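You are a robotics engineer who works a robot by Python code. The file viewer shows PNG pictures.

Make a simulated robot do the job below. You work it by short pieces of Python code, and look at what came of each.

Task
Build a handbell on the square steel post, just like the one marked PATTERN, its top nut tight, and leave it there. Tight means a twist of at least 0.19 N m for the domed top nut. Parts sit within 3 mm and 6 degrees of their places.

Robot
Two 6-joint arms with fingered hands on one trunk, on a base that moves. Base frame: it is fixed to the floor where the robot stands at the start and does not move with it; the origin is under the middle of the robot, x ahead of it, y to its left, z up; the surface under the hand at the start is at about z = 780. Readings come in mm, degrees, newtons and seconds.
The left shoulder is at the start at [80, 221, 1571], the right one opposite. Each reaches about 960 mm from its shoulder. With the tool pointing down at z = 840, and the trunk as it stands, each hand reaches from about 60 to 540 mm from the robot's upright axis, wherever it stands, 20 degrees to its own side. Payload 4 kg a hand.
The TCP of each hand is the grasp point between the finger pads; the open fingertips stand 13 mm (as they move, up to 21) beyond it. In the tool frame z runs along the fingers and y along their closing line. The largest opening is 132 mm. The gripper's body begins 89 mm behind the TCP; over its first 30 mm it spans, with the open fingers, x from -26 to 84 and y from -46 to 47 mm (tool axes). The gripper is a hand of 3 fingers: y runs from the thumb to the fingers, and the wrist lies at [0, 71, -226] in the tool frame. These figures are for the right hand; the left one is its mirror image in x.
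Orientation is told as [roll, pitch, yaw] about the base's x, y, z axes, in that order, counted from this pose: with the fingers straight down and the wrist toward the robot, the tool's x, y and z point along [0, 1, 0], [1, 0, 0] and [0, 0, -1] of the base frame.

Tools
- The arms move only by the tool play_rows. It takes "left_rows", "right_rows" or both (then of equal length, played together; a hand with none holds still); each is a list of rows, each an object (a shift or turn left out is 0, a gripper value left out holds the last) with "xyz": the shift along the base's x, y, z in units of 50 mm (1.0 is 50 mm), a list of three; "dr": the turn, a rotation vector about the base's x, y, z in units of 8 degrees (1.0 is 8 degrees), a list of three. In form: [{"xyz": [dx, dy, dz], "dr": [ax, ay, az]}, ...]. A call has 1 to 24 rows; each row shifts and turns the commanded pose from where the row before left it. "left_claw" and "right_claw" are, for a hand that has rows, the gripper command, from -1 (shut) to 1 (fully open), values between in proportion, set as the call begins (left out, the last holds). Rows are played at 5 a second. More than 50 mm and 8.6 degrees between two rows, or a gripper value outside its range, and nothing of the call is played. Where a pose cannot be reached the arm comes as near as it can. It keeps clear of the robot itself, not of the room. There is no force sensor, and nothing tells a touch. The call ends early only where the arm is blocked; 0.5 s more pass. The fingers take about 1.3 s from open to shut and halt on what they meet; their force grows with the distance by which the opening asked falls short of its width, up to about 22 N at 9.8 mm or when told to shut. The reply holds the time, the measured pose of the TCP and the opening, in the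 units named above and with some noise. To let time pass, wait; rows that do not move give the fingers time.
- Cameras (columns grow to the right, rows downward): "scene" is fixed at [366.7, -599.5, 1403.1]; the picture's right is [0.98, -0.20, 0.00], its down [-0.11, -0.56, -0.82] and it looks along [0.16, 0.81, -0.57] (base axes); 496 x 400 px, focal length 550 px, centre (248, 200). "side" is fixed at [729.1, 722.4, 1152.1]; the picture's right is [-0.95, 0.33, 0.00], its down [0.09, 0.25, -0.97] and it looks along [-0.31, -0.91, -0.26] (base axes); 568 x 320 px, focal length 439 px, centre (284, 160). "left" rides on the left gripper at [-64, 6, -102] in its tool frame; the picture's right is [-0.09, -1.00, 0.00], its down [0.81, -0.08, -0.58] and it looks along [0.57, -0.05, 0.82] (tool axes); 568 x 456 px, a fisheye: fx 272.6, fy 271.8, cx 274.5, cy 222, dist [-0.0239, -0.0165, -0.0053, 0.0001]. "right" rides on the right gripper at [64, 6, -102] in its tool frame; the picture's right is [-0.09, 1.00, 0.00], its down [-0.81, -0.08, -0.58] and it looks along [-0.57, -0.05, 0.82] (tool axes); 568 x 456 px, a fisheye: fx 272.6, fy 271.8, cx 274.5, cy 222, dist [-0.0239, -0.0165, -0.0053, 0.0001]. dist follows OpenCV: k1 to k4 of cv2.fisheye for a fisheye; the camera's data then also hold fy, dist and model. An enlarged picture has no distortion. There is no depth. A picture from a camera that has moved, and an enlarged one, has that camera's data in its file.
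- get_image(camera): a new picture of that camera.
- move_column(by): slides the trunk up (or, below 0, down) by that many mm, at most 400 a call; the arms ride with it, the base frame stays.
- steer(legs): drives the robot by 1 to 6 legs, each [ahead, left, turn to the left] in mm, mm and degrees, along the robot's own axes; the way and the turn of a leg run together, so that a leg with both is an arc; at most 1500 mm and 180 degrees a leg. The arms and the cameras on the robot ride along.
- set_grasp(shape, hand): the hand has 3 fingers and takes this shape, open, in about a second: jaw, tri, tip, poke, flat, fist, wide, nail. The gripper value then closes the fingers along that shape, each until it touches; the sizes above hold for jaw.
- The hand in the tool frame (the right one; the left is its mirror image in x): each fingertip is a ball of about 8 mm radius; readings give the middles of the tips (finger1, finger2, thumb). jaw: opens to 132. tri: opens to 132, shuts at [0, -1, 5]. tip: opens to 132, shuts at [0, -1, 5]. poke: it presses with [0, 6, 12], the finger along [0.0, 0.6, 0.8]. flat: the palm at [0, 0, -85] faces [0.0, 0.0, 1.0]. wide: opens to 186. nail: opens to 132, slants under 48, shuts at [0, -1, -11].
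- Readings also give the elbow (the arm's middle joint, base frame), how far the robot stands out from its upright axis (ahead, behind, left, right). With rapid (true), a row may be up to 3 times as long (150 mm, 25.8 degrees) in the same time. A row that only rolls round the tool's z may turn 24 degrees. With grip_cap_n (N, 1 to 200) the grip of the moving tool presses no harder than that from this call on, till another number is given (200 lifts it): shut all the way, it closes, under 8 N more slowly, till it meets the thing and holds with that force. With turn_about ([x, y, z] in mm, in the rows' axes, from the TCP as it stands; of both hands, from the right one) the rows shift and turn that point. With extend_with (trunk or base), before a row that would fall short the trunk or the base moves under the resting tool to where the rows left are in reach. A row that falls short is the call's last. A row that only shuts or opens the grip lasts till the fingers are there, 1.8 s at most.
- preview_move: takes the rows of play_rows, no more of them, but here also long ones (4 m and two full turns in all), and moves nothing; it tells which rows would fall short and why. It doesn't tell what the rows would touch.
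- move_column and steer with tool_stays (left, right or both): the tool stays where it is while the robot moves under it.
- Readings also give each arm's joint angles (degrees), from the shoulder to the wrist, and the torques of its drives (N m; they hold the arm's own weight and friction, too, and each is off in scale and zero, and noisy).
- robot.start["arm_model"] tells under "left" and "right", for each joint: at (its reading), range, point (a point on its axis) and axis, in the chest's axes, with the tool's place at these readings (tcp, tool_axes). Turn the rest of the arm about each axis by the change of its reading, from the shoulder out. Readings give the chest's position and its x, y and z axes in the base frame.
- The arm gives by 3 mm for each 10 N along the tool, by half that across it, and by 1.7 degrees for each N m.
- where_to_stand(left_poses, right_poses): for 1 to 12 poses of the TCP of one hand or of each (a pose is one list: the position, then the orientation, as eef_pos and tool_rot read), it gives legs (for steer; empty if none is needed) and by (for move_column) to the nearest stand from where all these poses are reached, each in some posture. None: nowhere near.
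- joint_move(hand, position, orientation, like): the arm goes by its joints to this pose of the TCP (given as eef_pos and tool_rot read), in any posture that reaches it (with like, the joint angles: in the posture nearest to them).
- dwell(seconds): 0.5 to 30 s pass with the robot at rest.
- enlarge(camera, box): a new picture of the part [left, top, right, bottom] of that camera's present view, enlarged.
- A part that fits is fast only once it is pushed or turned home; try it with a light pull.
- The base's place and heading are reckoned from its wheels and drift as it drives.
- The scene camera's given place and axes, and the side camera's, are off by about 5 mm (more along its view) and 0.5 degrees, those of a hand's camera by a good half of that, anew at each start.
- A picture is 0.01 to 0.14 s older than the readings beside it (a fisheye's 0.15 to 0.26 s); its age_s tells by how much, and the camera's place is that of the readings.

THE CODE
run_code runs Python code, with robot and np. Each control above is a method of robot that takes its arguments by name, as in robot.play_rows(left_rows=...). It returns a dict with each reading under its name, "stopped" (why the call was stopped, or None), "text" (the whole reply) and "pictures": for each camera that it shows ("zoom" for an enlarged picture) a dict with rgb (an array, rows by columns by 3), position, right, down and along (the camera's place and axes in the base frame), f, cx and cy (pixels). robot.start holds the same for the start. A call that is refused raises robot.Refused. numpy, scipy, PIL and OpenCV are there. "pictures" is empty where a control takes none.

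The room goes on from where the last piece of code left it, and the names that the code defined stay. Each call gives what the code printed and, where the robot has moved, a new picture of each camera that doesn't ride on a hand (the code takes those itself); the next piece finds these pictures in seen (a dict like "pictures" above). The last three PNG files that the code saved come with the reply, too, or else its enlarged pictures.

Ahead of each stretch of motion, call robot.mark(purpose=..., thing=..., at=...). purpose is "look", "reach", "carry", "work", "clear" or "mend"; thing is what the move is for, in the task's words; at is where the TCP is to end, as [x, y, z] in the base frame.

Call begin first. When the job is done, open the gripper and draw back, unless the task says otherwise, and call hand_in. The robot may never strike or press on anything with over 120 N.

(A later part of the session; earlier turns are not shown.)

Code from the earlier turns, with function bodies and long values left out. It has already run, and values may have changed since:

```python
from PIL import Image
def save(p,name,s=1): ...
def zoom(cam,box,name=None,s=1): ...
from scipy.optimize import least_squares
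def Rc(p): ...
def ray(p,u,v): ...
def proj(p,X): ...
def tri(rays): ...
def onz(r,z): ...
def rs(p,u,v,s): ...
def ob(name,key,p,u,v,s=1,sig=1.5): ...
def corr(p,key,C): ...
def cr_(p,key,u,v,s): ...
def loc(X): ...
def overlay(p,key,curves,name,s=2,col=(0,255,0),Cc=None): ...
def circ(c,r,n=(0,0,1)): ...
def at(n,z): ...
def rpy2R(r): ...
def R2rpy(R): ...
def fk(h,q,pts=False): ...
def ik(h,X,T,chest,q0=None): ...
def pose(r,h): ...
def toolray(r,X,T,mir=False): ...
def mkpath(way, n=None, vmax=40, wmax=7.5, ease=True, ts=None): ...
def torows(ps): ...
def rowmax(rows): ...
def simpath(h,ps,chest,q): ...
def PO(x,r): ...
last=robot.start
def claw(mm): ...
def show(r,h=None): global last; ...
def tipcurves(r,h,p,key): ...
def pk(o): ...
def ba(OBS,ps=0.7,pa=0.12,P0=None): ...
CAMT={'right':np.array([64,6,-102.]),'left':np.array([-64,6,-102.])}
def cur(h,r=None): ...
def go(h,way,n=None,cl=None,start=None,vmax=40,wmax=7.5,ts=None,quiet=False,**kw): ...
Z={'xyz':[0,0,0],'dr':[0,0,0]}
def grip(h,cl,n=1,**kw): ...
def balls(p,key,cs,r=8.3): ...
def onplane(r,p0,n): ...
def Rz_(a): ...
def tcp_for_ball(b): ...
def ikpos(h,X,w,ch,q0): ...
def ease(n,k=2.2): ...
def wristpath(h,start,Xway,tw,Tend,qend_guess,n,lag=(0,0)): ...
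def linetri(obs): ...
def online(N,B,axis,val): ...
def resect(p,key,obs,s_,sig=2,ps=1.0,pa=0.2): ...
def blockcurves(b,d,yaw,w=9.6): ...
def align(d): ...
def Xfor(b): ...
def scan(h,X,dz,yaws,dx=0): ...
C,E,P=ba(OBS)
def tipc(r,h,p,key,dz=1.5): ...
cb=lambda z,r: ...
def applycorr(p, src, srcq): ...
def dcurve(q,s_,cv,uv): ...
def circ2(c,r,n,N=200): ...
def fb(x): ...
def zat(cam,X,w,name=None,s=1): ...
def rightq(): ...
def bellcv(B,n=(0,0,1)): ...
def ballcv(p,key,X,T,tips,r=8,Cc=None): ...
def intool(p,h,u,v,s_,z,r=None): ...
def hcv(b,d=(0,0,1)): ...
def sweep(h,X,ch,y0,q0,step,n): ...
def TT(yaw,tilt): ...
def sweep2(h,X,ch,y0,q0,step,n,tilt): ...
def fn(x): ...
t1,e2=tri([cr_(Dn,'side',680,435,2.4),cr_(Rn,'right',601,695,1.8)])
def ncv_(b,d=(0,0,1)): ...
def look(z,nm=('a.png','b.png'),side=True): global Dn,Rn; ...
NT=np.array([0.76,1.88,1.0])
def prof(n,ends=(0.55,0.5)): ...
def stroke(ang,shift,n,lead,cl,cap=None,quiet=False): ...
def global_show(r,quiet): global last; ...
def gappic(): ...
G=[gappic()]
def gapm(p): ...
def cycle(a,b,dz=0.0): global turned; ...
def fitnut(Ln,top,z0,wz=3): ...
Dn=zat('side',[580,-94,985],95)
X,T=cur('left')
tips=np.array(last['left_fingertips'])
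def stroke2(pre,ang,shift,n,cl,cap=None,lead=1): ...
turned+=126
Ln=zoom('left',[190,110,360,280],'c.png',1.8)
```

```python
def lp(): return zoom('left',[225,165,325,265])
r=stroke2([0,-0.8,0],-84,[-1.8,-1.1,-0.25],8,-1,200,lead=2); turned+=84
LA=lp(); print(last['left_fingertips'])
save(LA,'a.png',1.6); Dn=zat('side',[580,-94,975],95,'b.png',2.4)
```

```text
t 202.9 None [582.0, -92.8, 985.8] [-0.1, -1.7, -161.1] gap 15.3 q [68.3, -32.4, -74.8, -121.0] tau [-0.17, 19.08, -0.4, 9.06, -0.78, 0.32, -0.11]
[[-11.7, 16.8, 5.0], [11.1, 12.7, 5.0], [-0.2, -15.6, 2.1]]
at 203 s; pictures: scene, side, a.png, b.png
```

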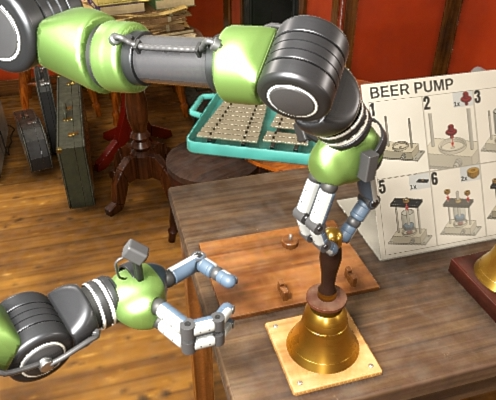

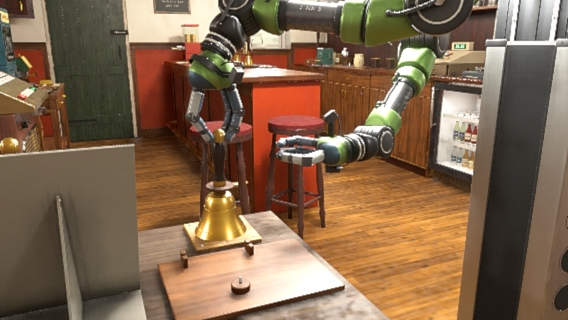

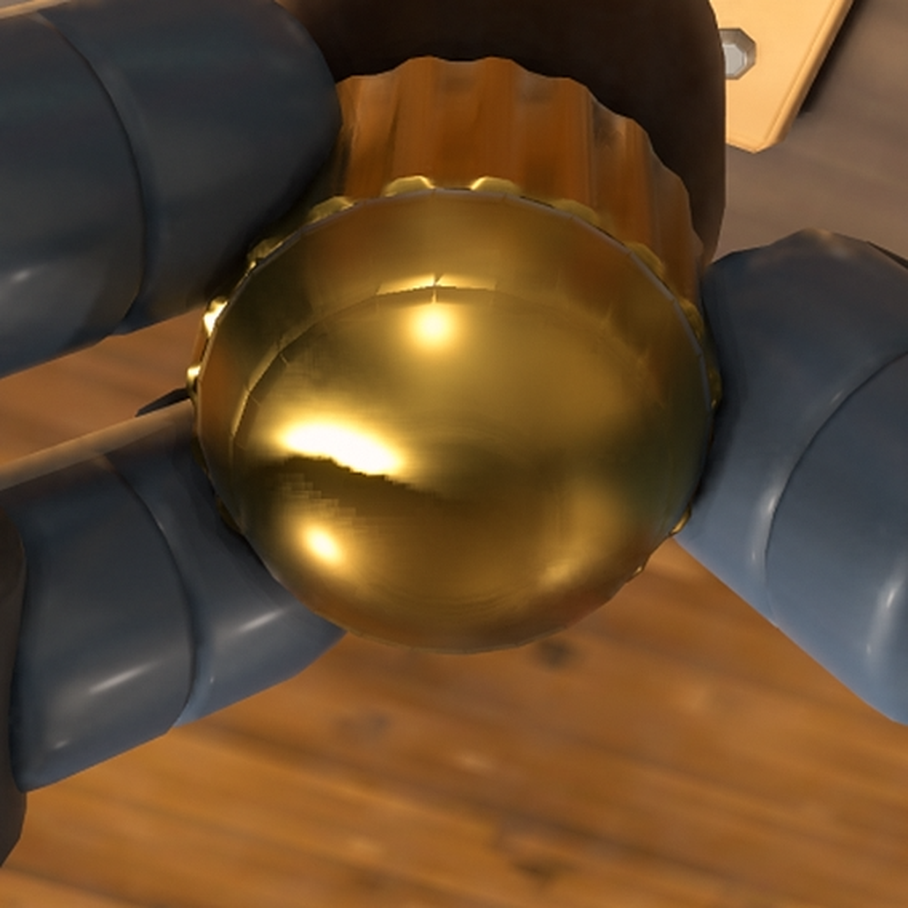

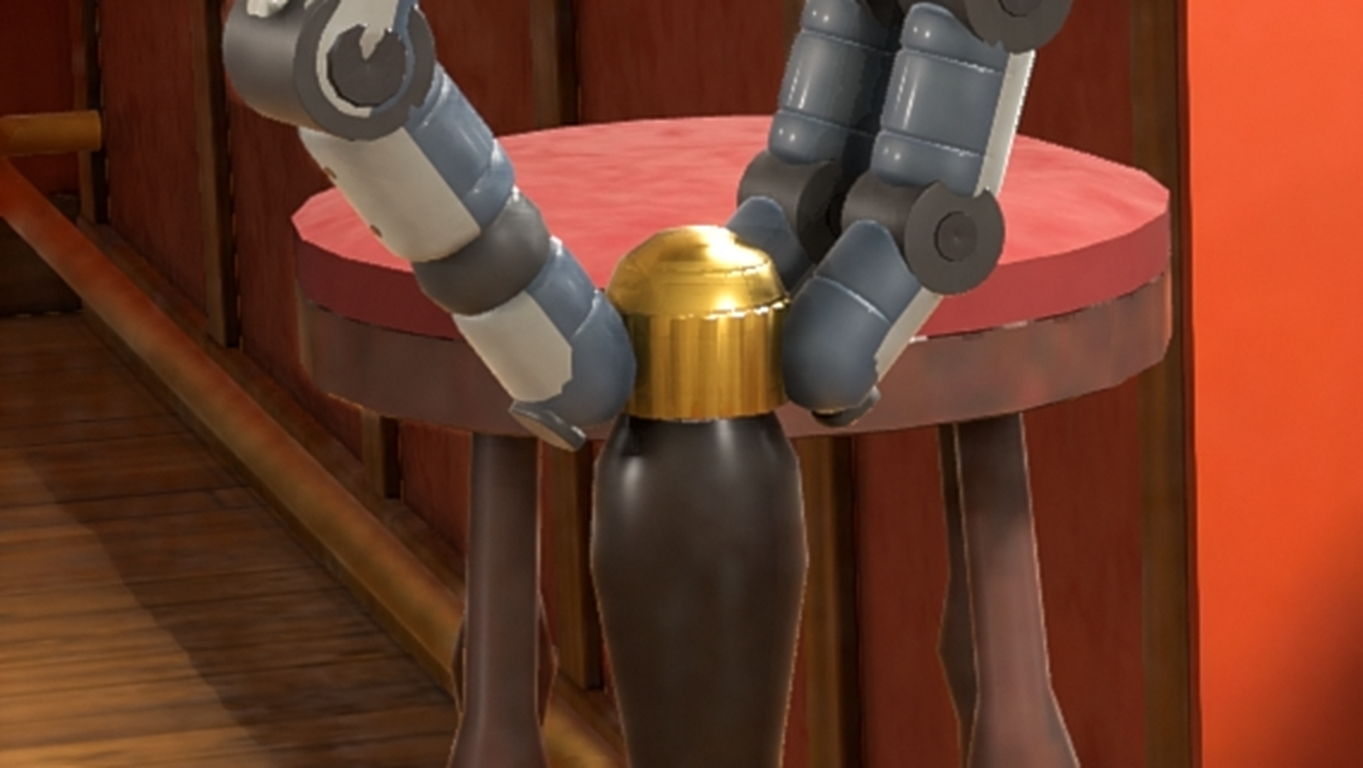

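```python
r=stroke(-42,[-0.4,-0.5,-0.1],5,0,-1); turned+=42
LB=lp(); print(last['left_fingertips'])
Image.fromarray(np.hstack([LA['rgb'],LB['rgb']])).resize((1704,852),Image.LANCZOS).save('a.png'); Dn=zat('side',[580,-94,975],95,'b.png',2.4)
```

```text
t 204.5 None [582.8, -95.2, 984.3] [0.1, -1.8, 157.0] gap 15.2 q [74.9, -7.2, -60.6, -168.2] tau [1.17, 20.85, -0.27, 9.41, -0.09, 0.89, -0.16]
[[-11.7, 16.8, 5.0], [11.1, 12.7, 5.0], [-0.2, -15.6, 2.1]]
at 205 s; pictures: scene, side, a.png, b.png
```

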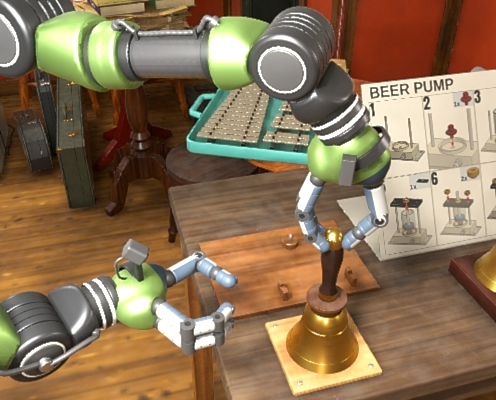

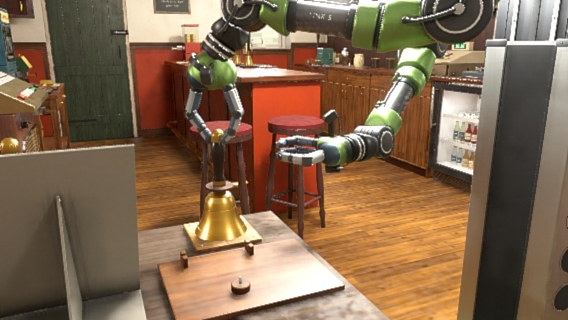

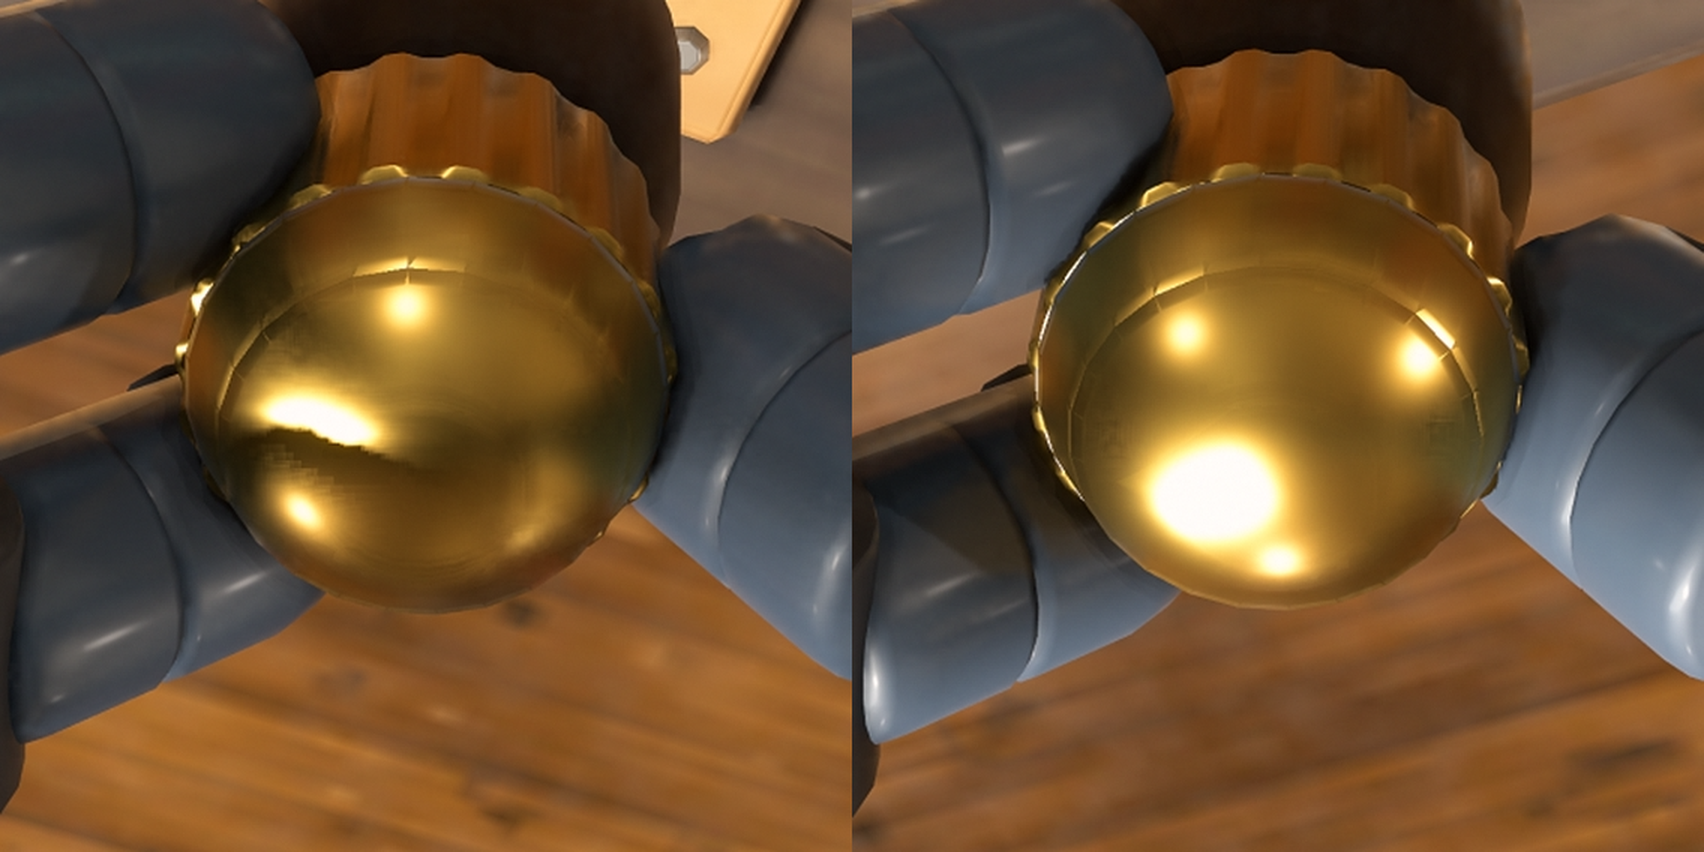

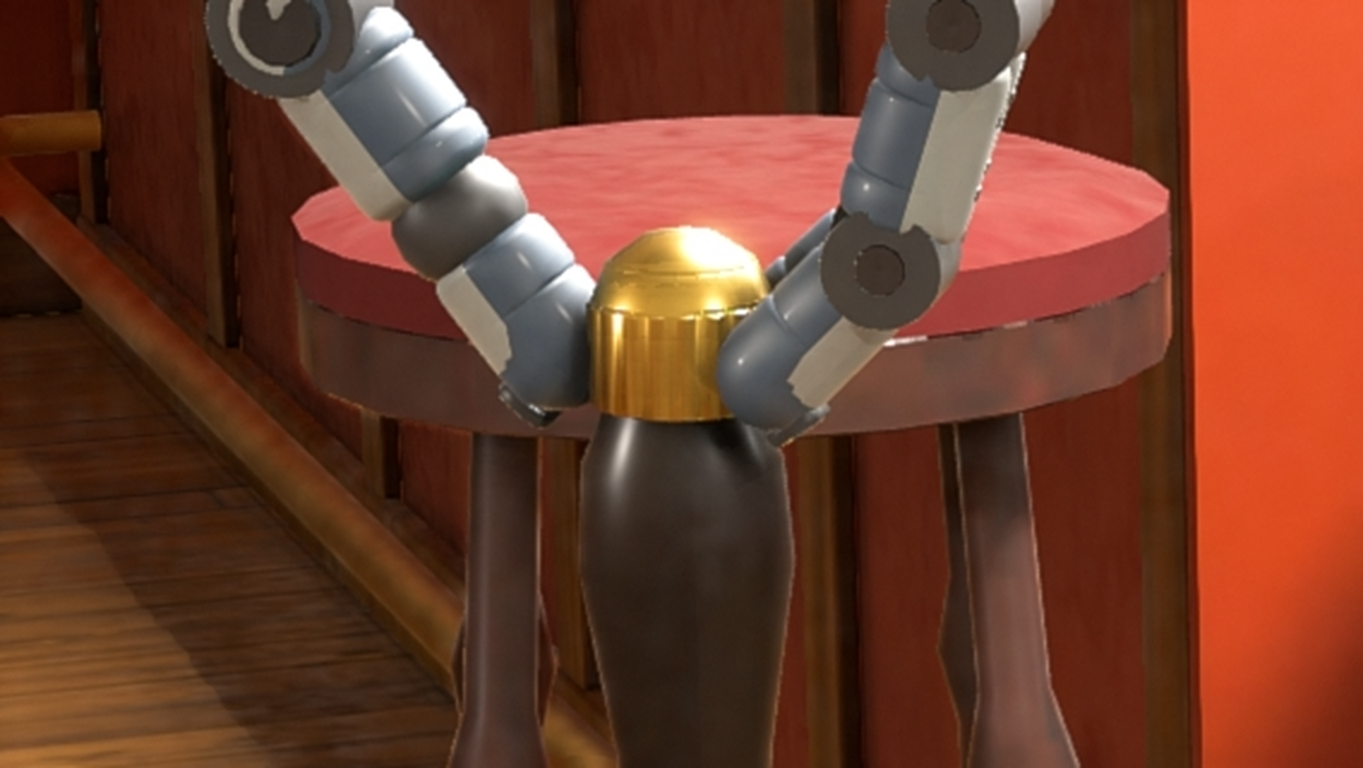

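```python
r=stroke(126,[2.1,1.7,0.0],8,1,claw(34))
G.append(gappic()); print(turned,gapm(G[-1]))
Image.fromarray(np.hstack([g['rgb'] for g in G[-2:]])).resize((1704,852),Image.LANCZOS).save('a.png'); Ln=zoom('left',[190,110,360,280],'c.png',1.8); LC=lp(); save(LC,'b.png',1.5)
```

```text
t 207.8 None [580.0, -92.5, 986.2] [-0.1, -1.7, -76.8] gap 34.2 q [32.7, -25.3, -109.6, -43.2] tau [1.04, 21.79, 0.0, 5.75, -0.14, -0.38, -0.03]
1340.9 (np.float64(88.9), nan)
at 208 s; pictures: scene, side, a.png, c.png, b.png
```

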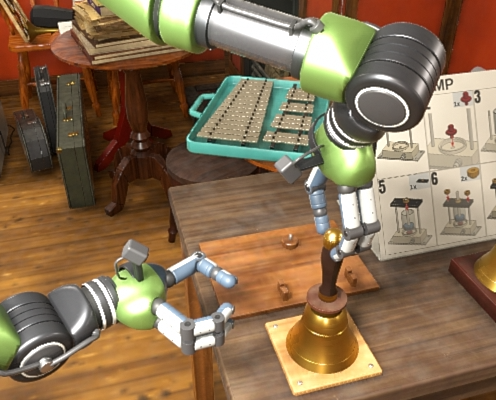

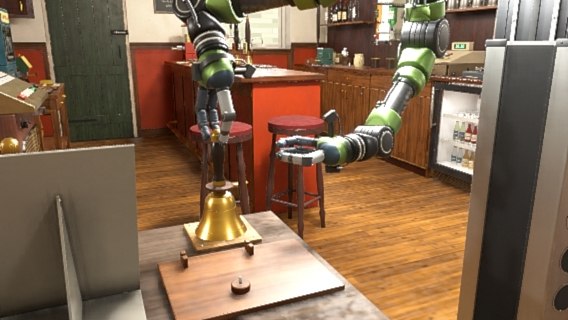

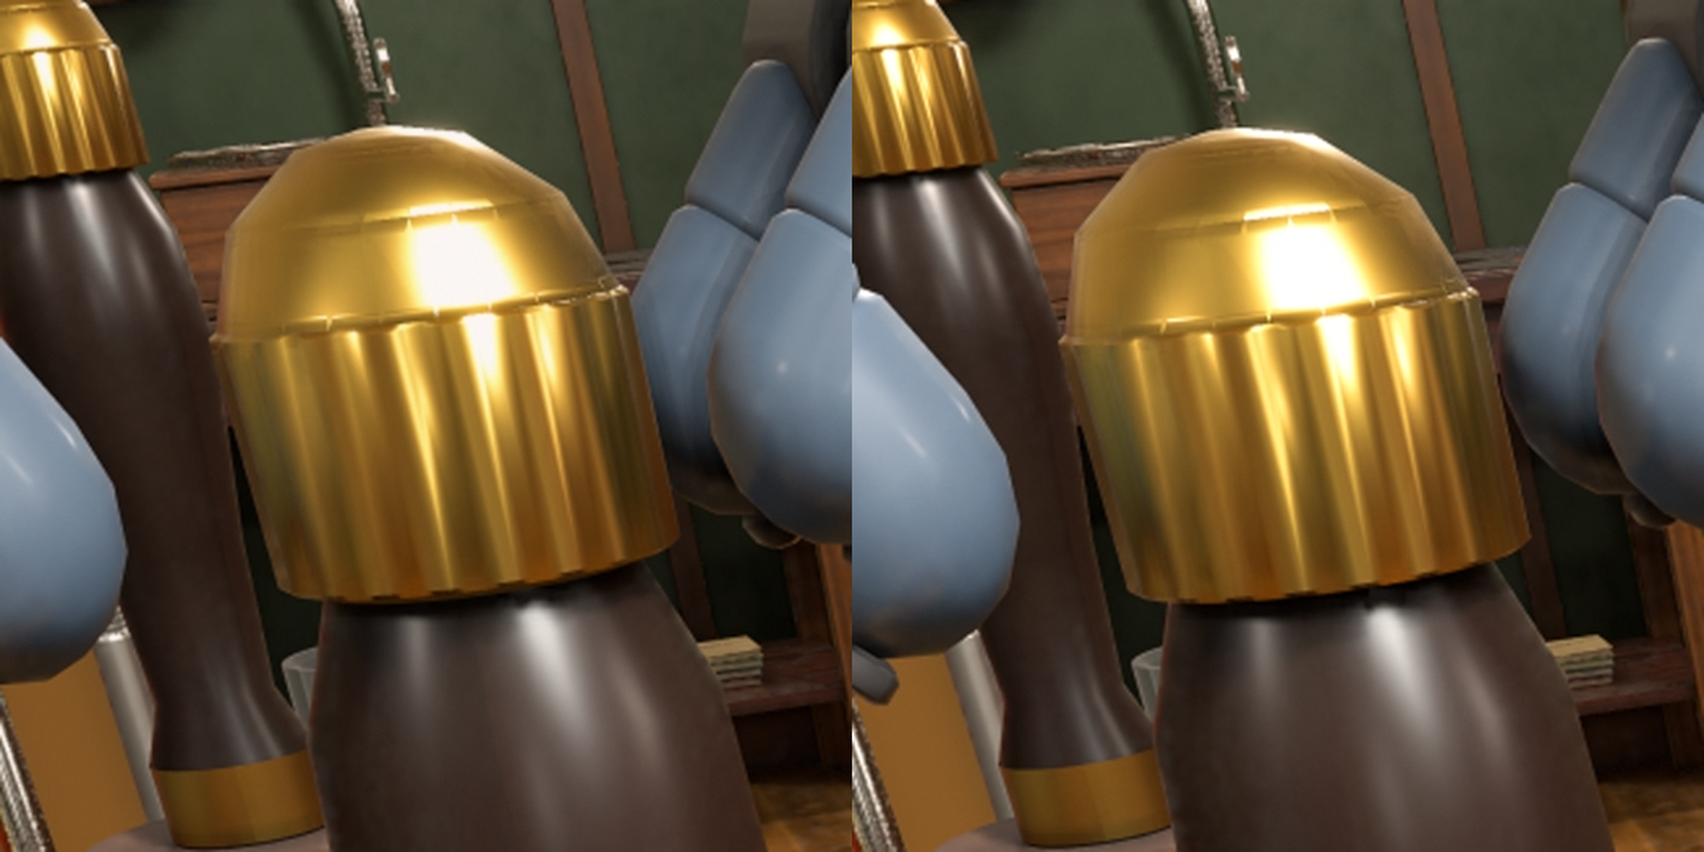

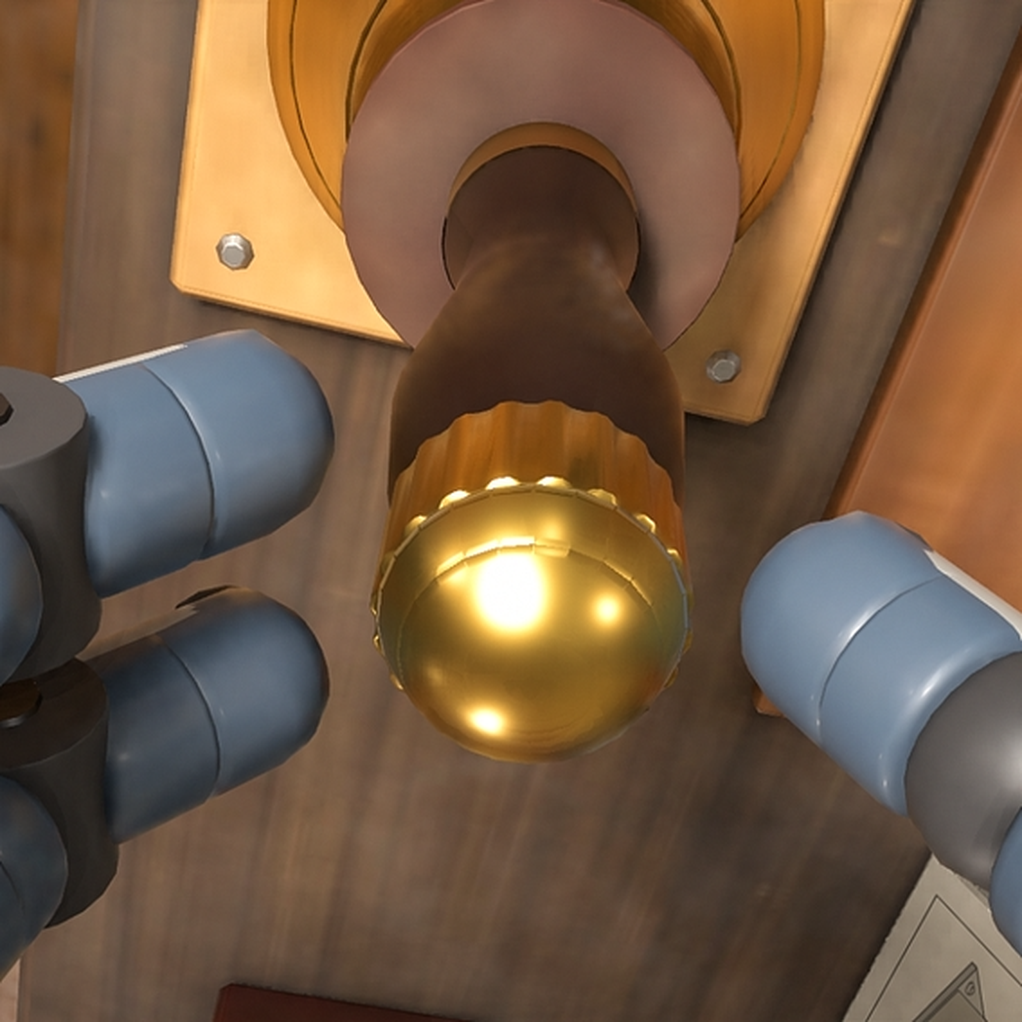

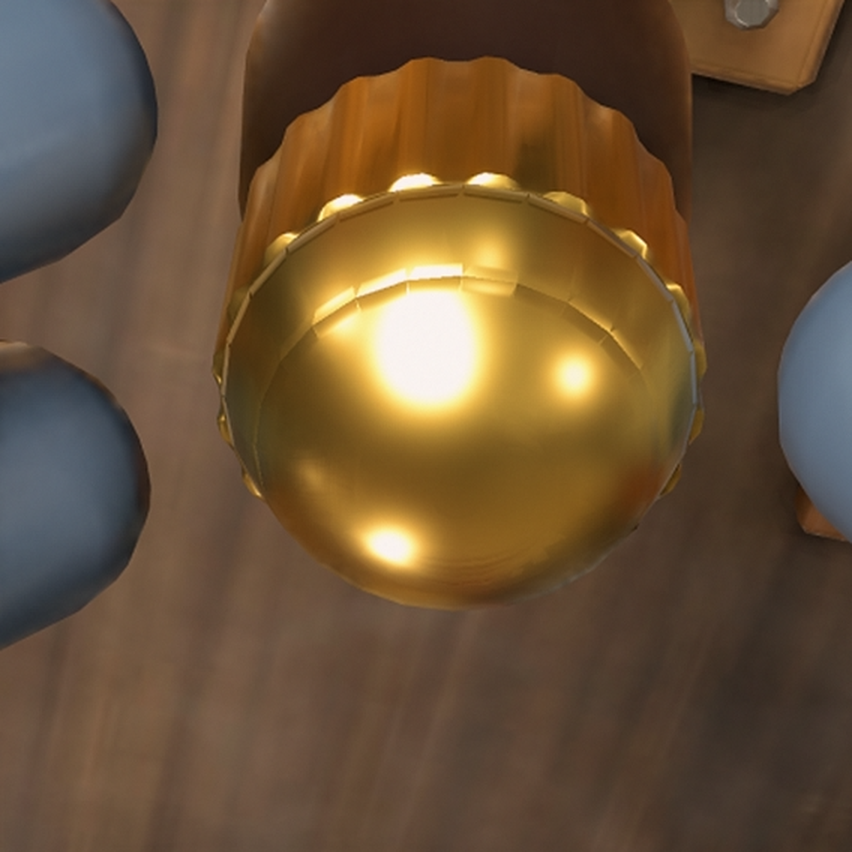

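```python
r=stroke2([0.5,1.25,-1.6],-32,[-0.3,-0.4,-0.1],4,-1,200,lead=3); turned+=32
LD=lp(); print(last['left_fingertips'])
Image.fromarray(np.hstack([LC['rgb'],LD['rgb']])).resize((1704,852),Image.LANCZOS).save('a.png'); Rn=zat('right',[580,-94,975],70,'b.png',1.6)
```

```text
t 209.8 None [581.0, -91.2, 985.5] [0.0, -1.7, -108.7] gap 16.2 q [49.2, -36.6, -100.0, -73.6] tau [0.61, 19.46, -0.31, 7.54, -0.61, -0.11, -0.08]
[[-12.8, 17.5, 4.9], [11.3, 13.9, 3.6], [-0.3, -16.9, 3.1]]
at 210 s; pictures: scene, side, a.png, b.png
```

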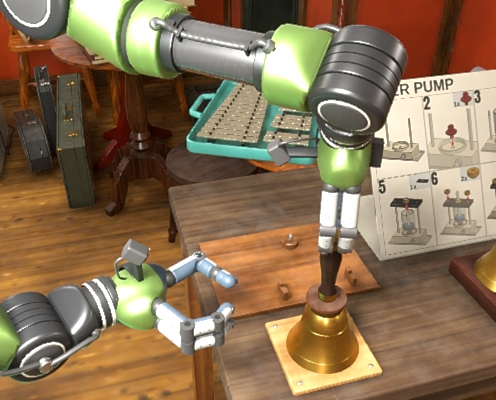

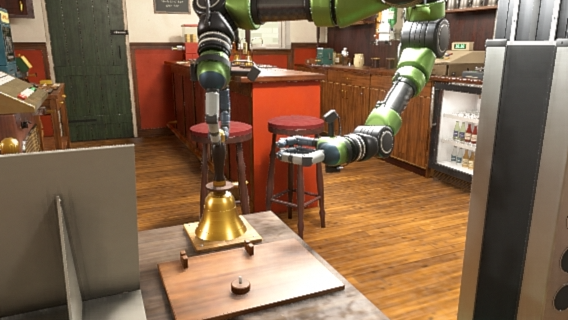

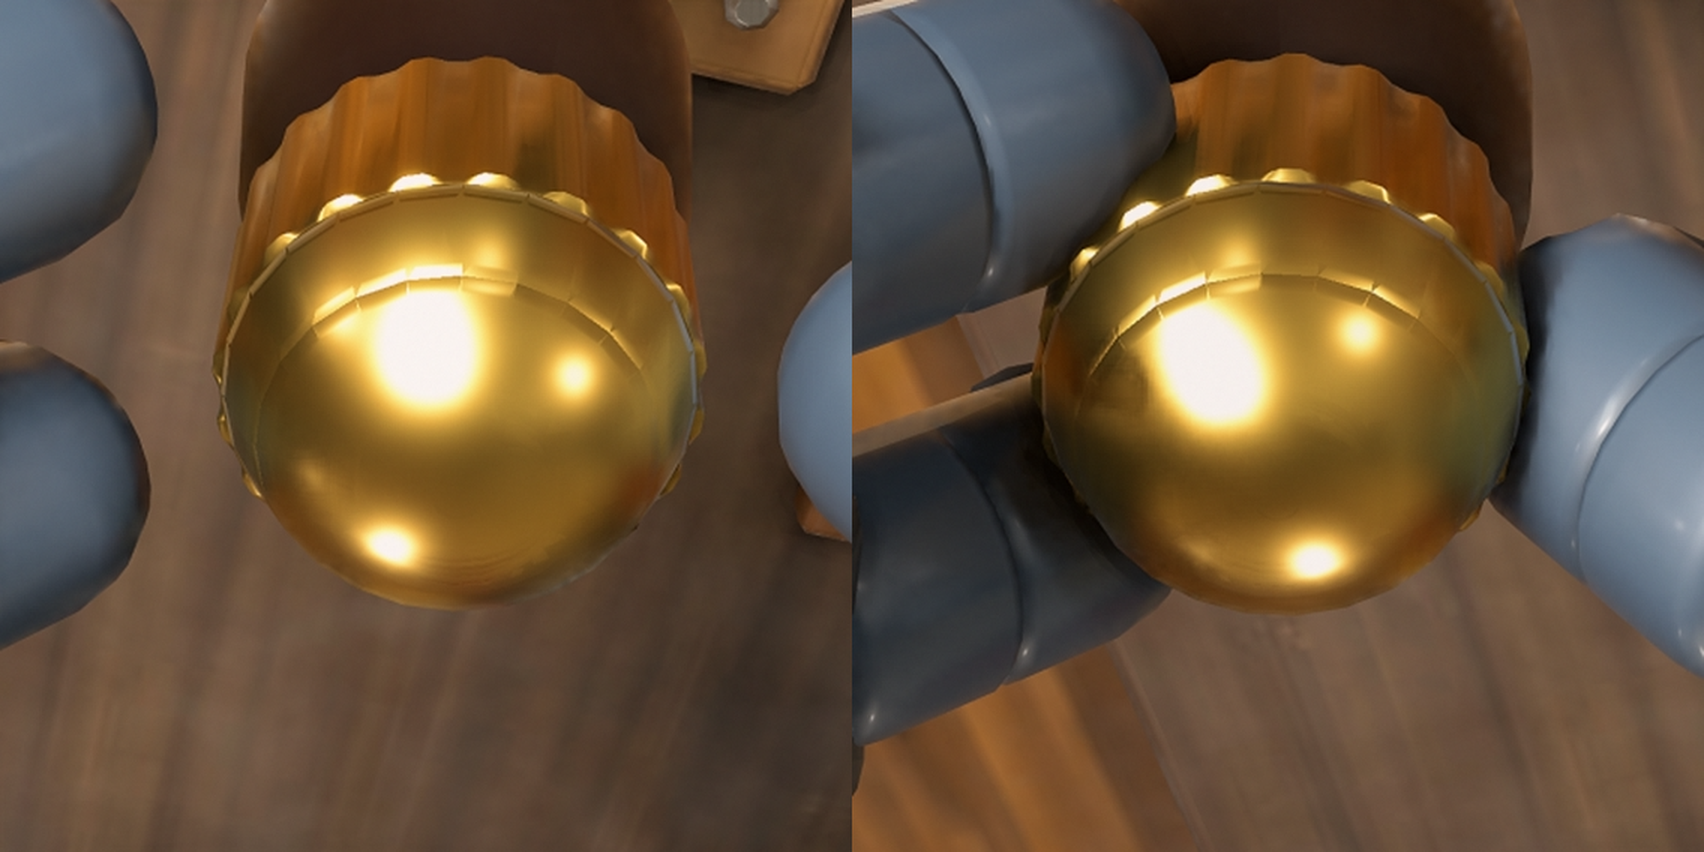

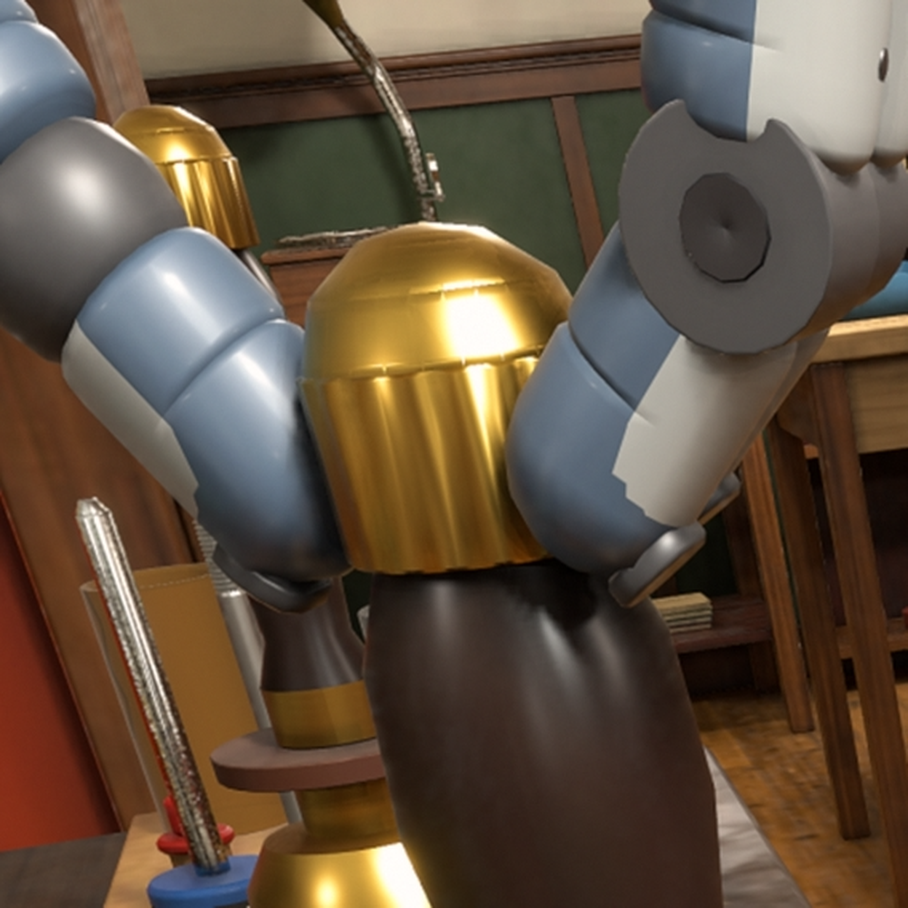

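```python
r=stroke(-14,[-0.15,-0.2,0],3,0,-1); turned+=14
LE=lp(); print(last['left_fingertips'])
Image.fromarray(np.hstack([LD['rgb'],LE['rgb']])).resize((1704,852),Image.LANCZOS).save('a.png')
```

```text
t 211.2 None [581.1, -91.2, 985.5] [0.1, -1.7, -122.9] gap 16.2 q [55.3, -38.2, -93.7, -86.3] tau [1.03, 19.64, -0.6, 6.29, -0.6, -0.13, -0.13]
[[-12.8, 17.5, 4.9], [11.3, 13.9, 3.6], [-0.3, -16.9, 3.1]]
at 211 s; pictures: scene, side, a.png
```

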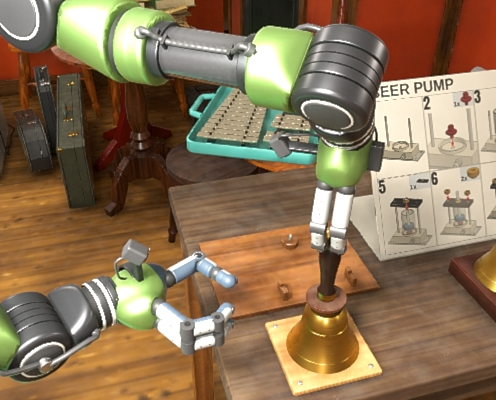

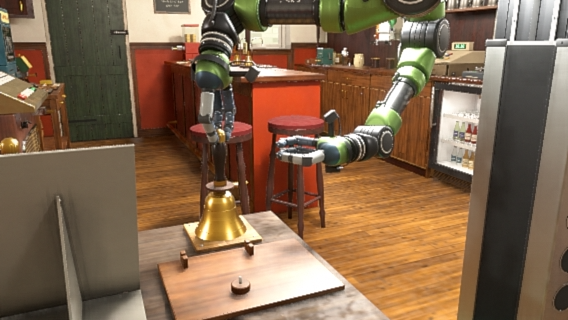

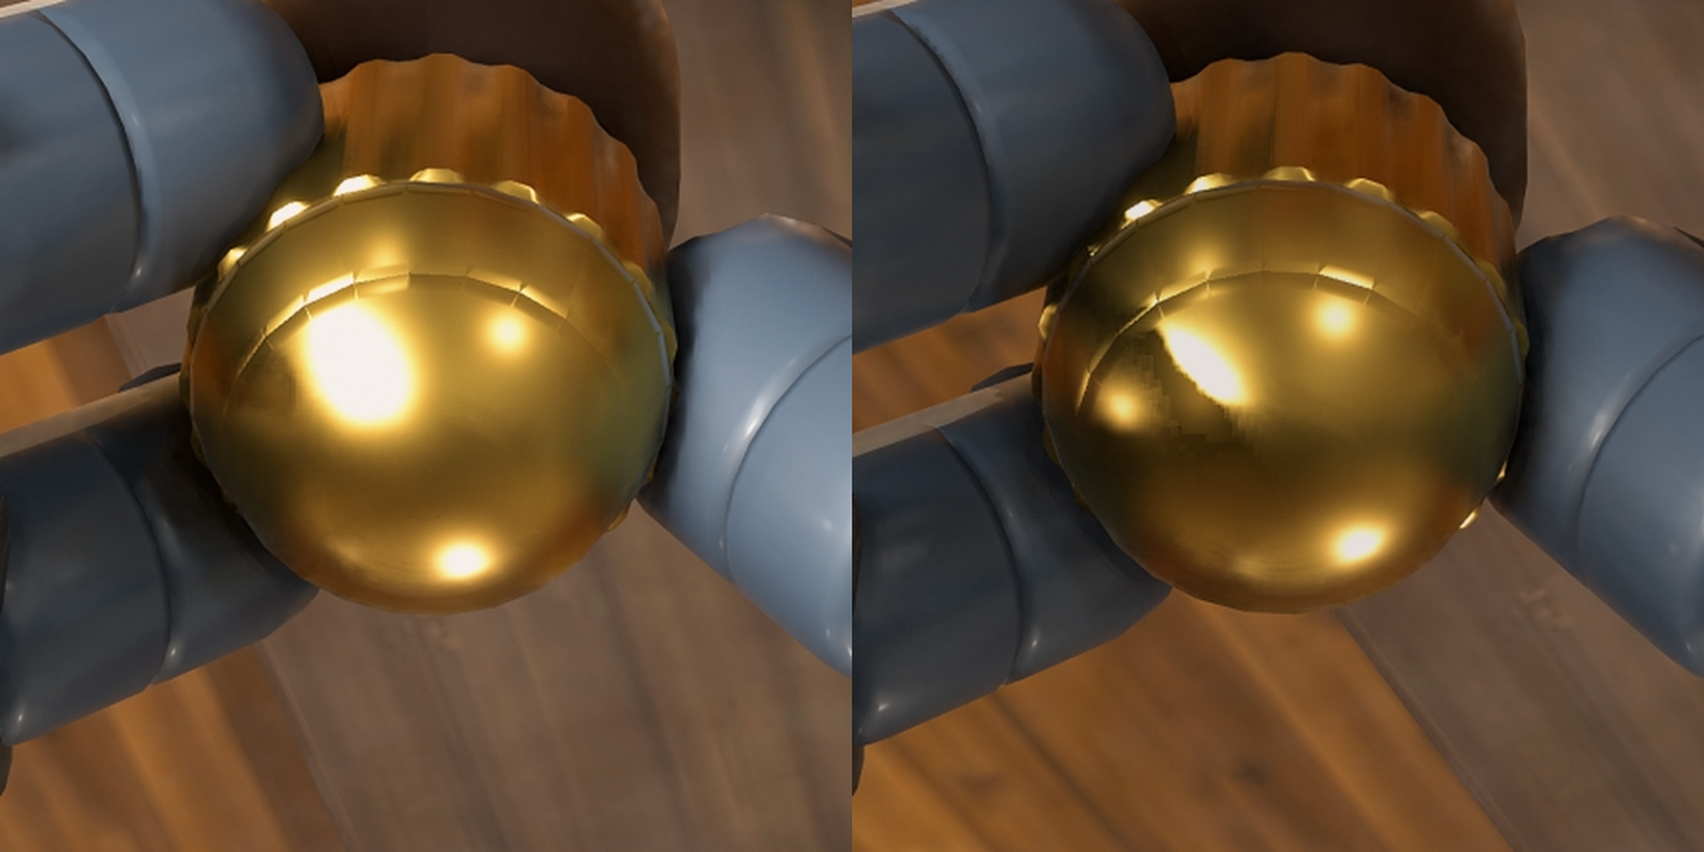

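```python
r=stroke(-40,[-0.9,-0.5,-0.15],5,0,-1); turned+=40
LF=lp(); print(last['left_fingertips'])
Image.fromarray(np.hstack([LE['rgb'],LF['rgb']])).resize((1704,852),Image.LANCZOS).save('a.png'); Dn=zat('side',[580,-94,900],250,'b.png',2.4)
```

```text
t 212.8 None [581.7, -93.4, 986.2] [-0.1, -1.8, -163.0] gap 16.2 q [68.7, -31.4, -73.9, -123.0] tau [1.88, 17.38, -0.49, 7.38, -0.52, 0.39, -0.06]
[[-12.8, 17.5, 4.9], [11.3, 13.9, 3.6], [-0.3, -16.9, 3.1]]
at 213 s; pictures: scene, side, a.png, b.png
```

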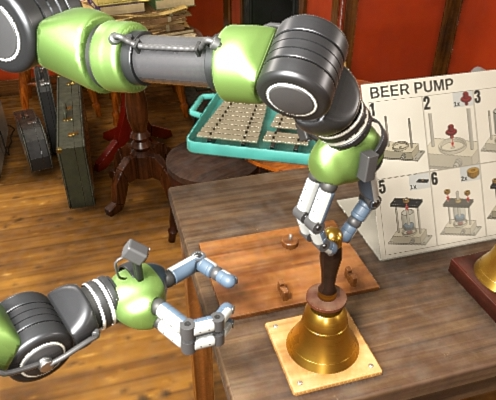

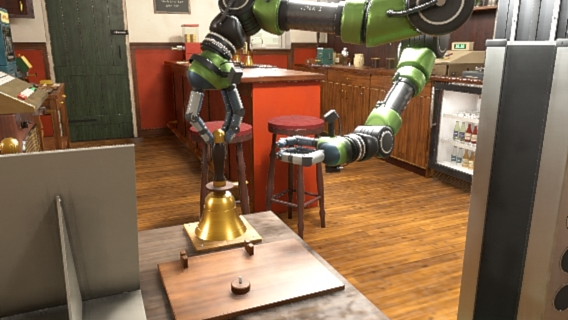

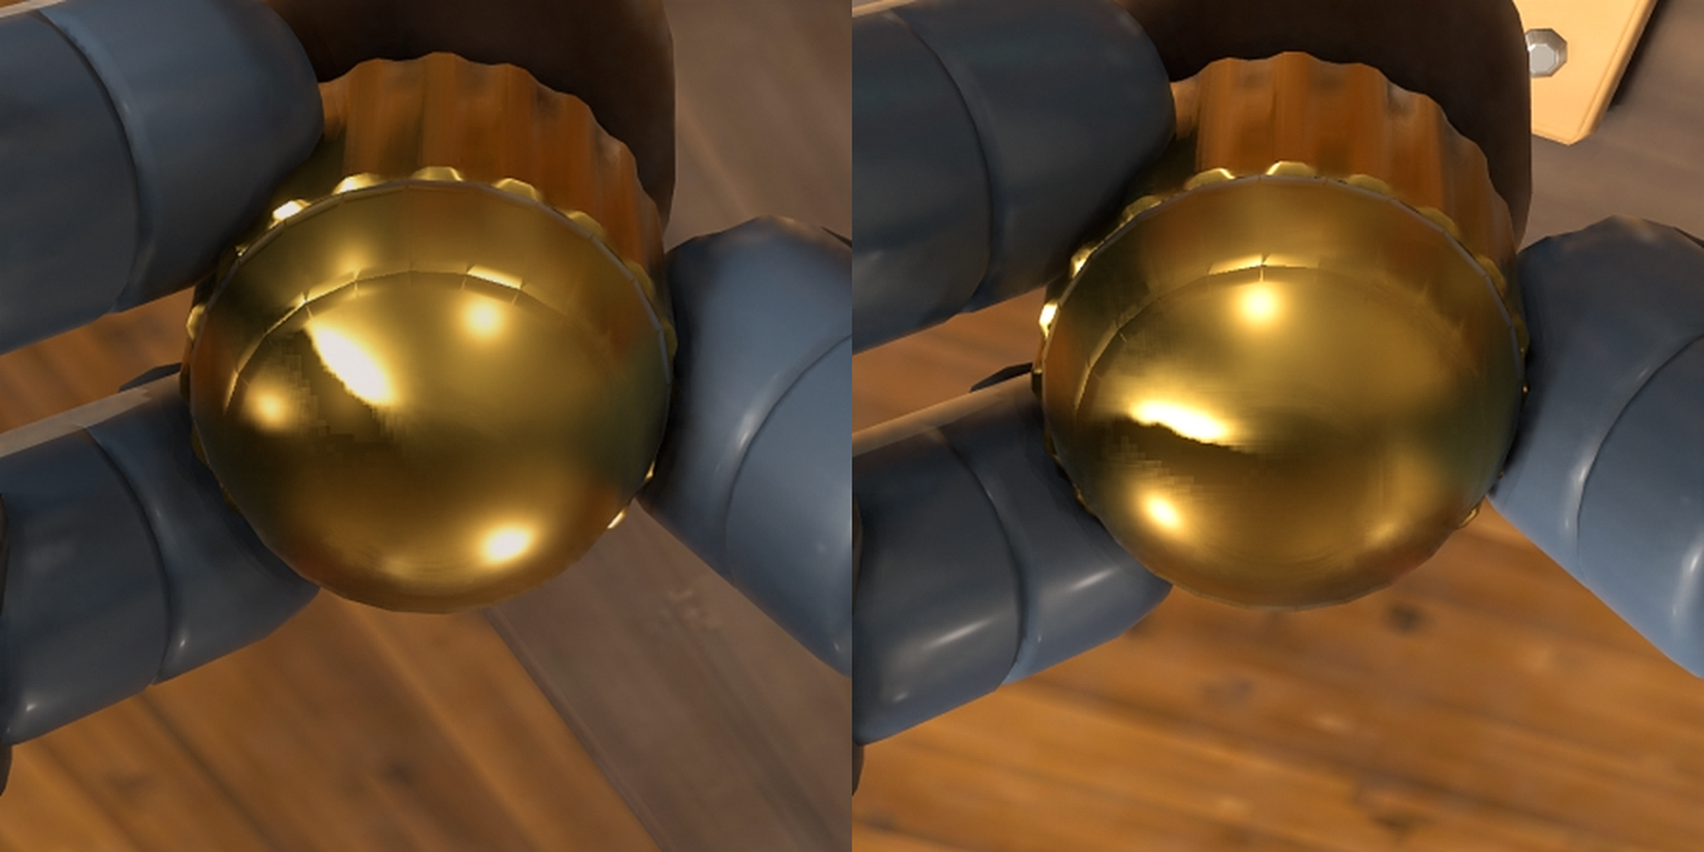

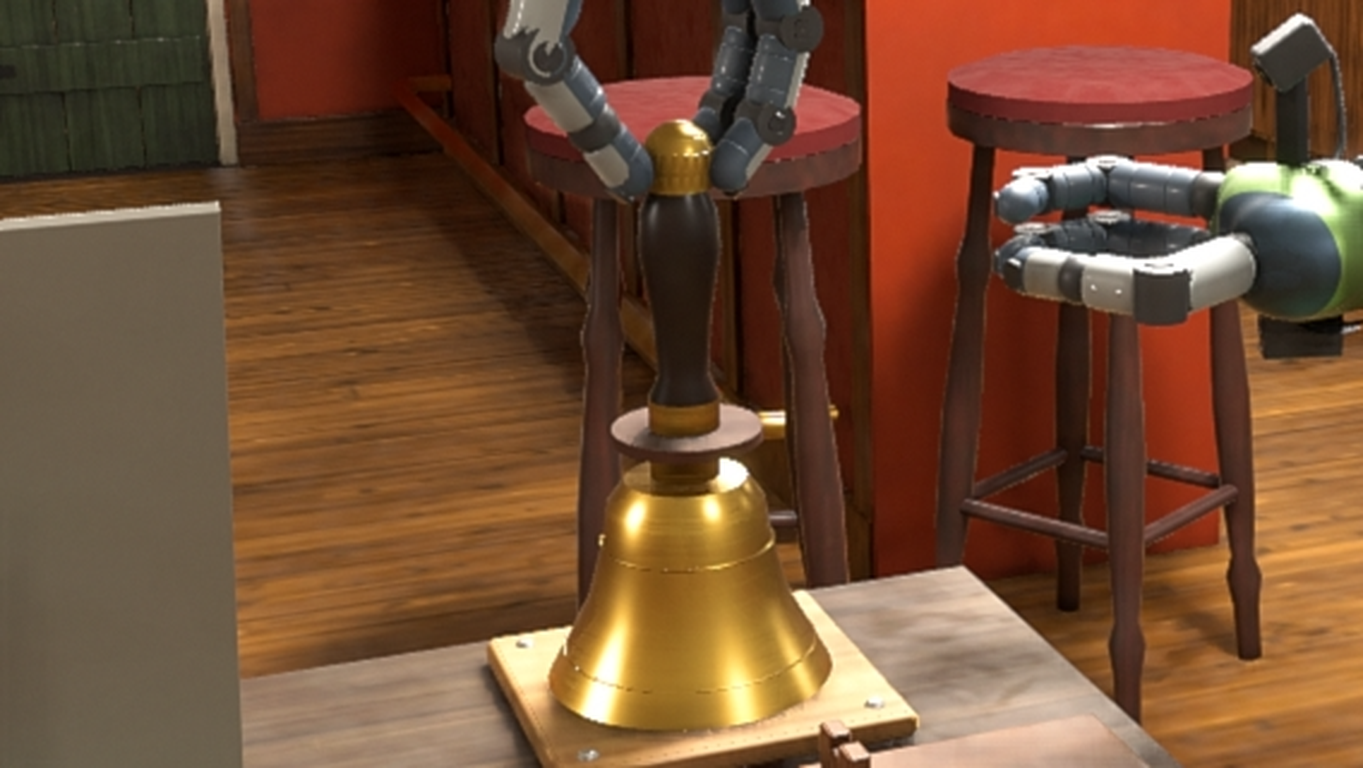

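```python
r=stroke(-40,[-0.7,-0.5,-0.15],5,0,-1); turned+=40
LG=lp(); print(last['left_fingertips'])
Image.fromarray(np.hstack([LF['rgb'],LG['rgb']])).resize((1704,852),Image.LANCZOS).save('a.png'); Dn=zat('side',[580,-94,975],95,'b.png',2.4)
```

```text
t 215.4 None [581.3, -93.7, 985.1] [0.3, -1.5, 157.2] gap 16.1 q [74.8, -7.2, -60.4, -168.2] tau [1.12, 16.01, -0.03, 6.64, -0.11, 0.56, -0.21]
[[-11.4, 17.3, 6.2], [11.3, 13.9, 3.6], [-0.3, -16.9, 3.1]]
at 215 s; pictures: scene, side, a.png, b.png
```

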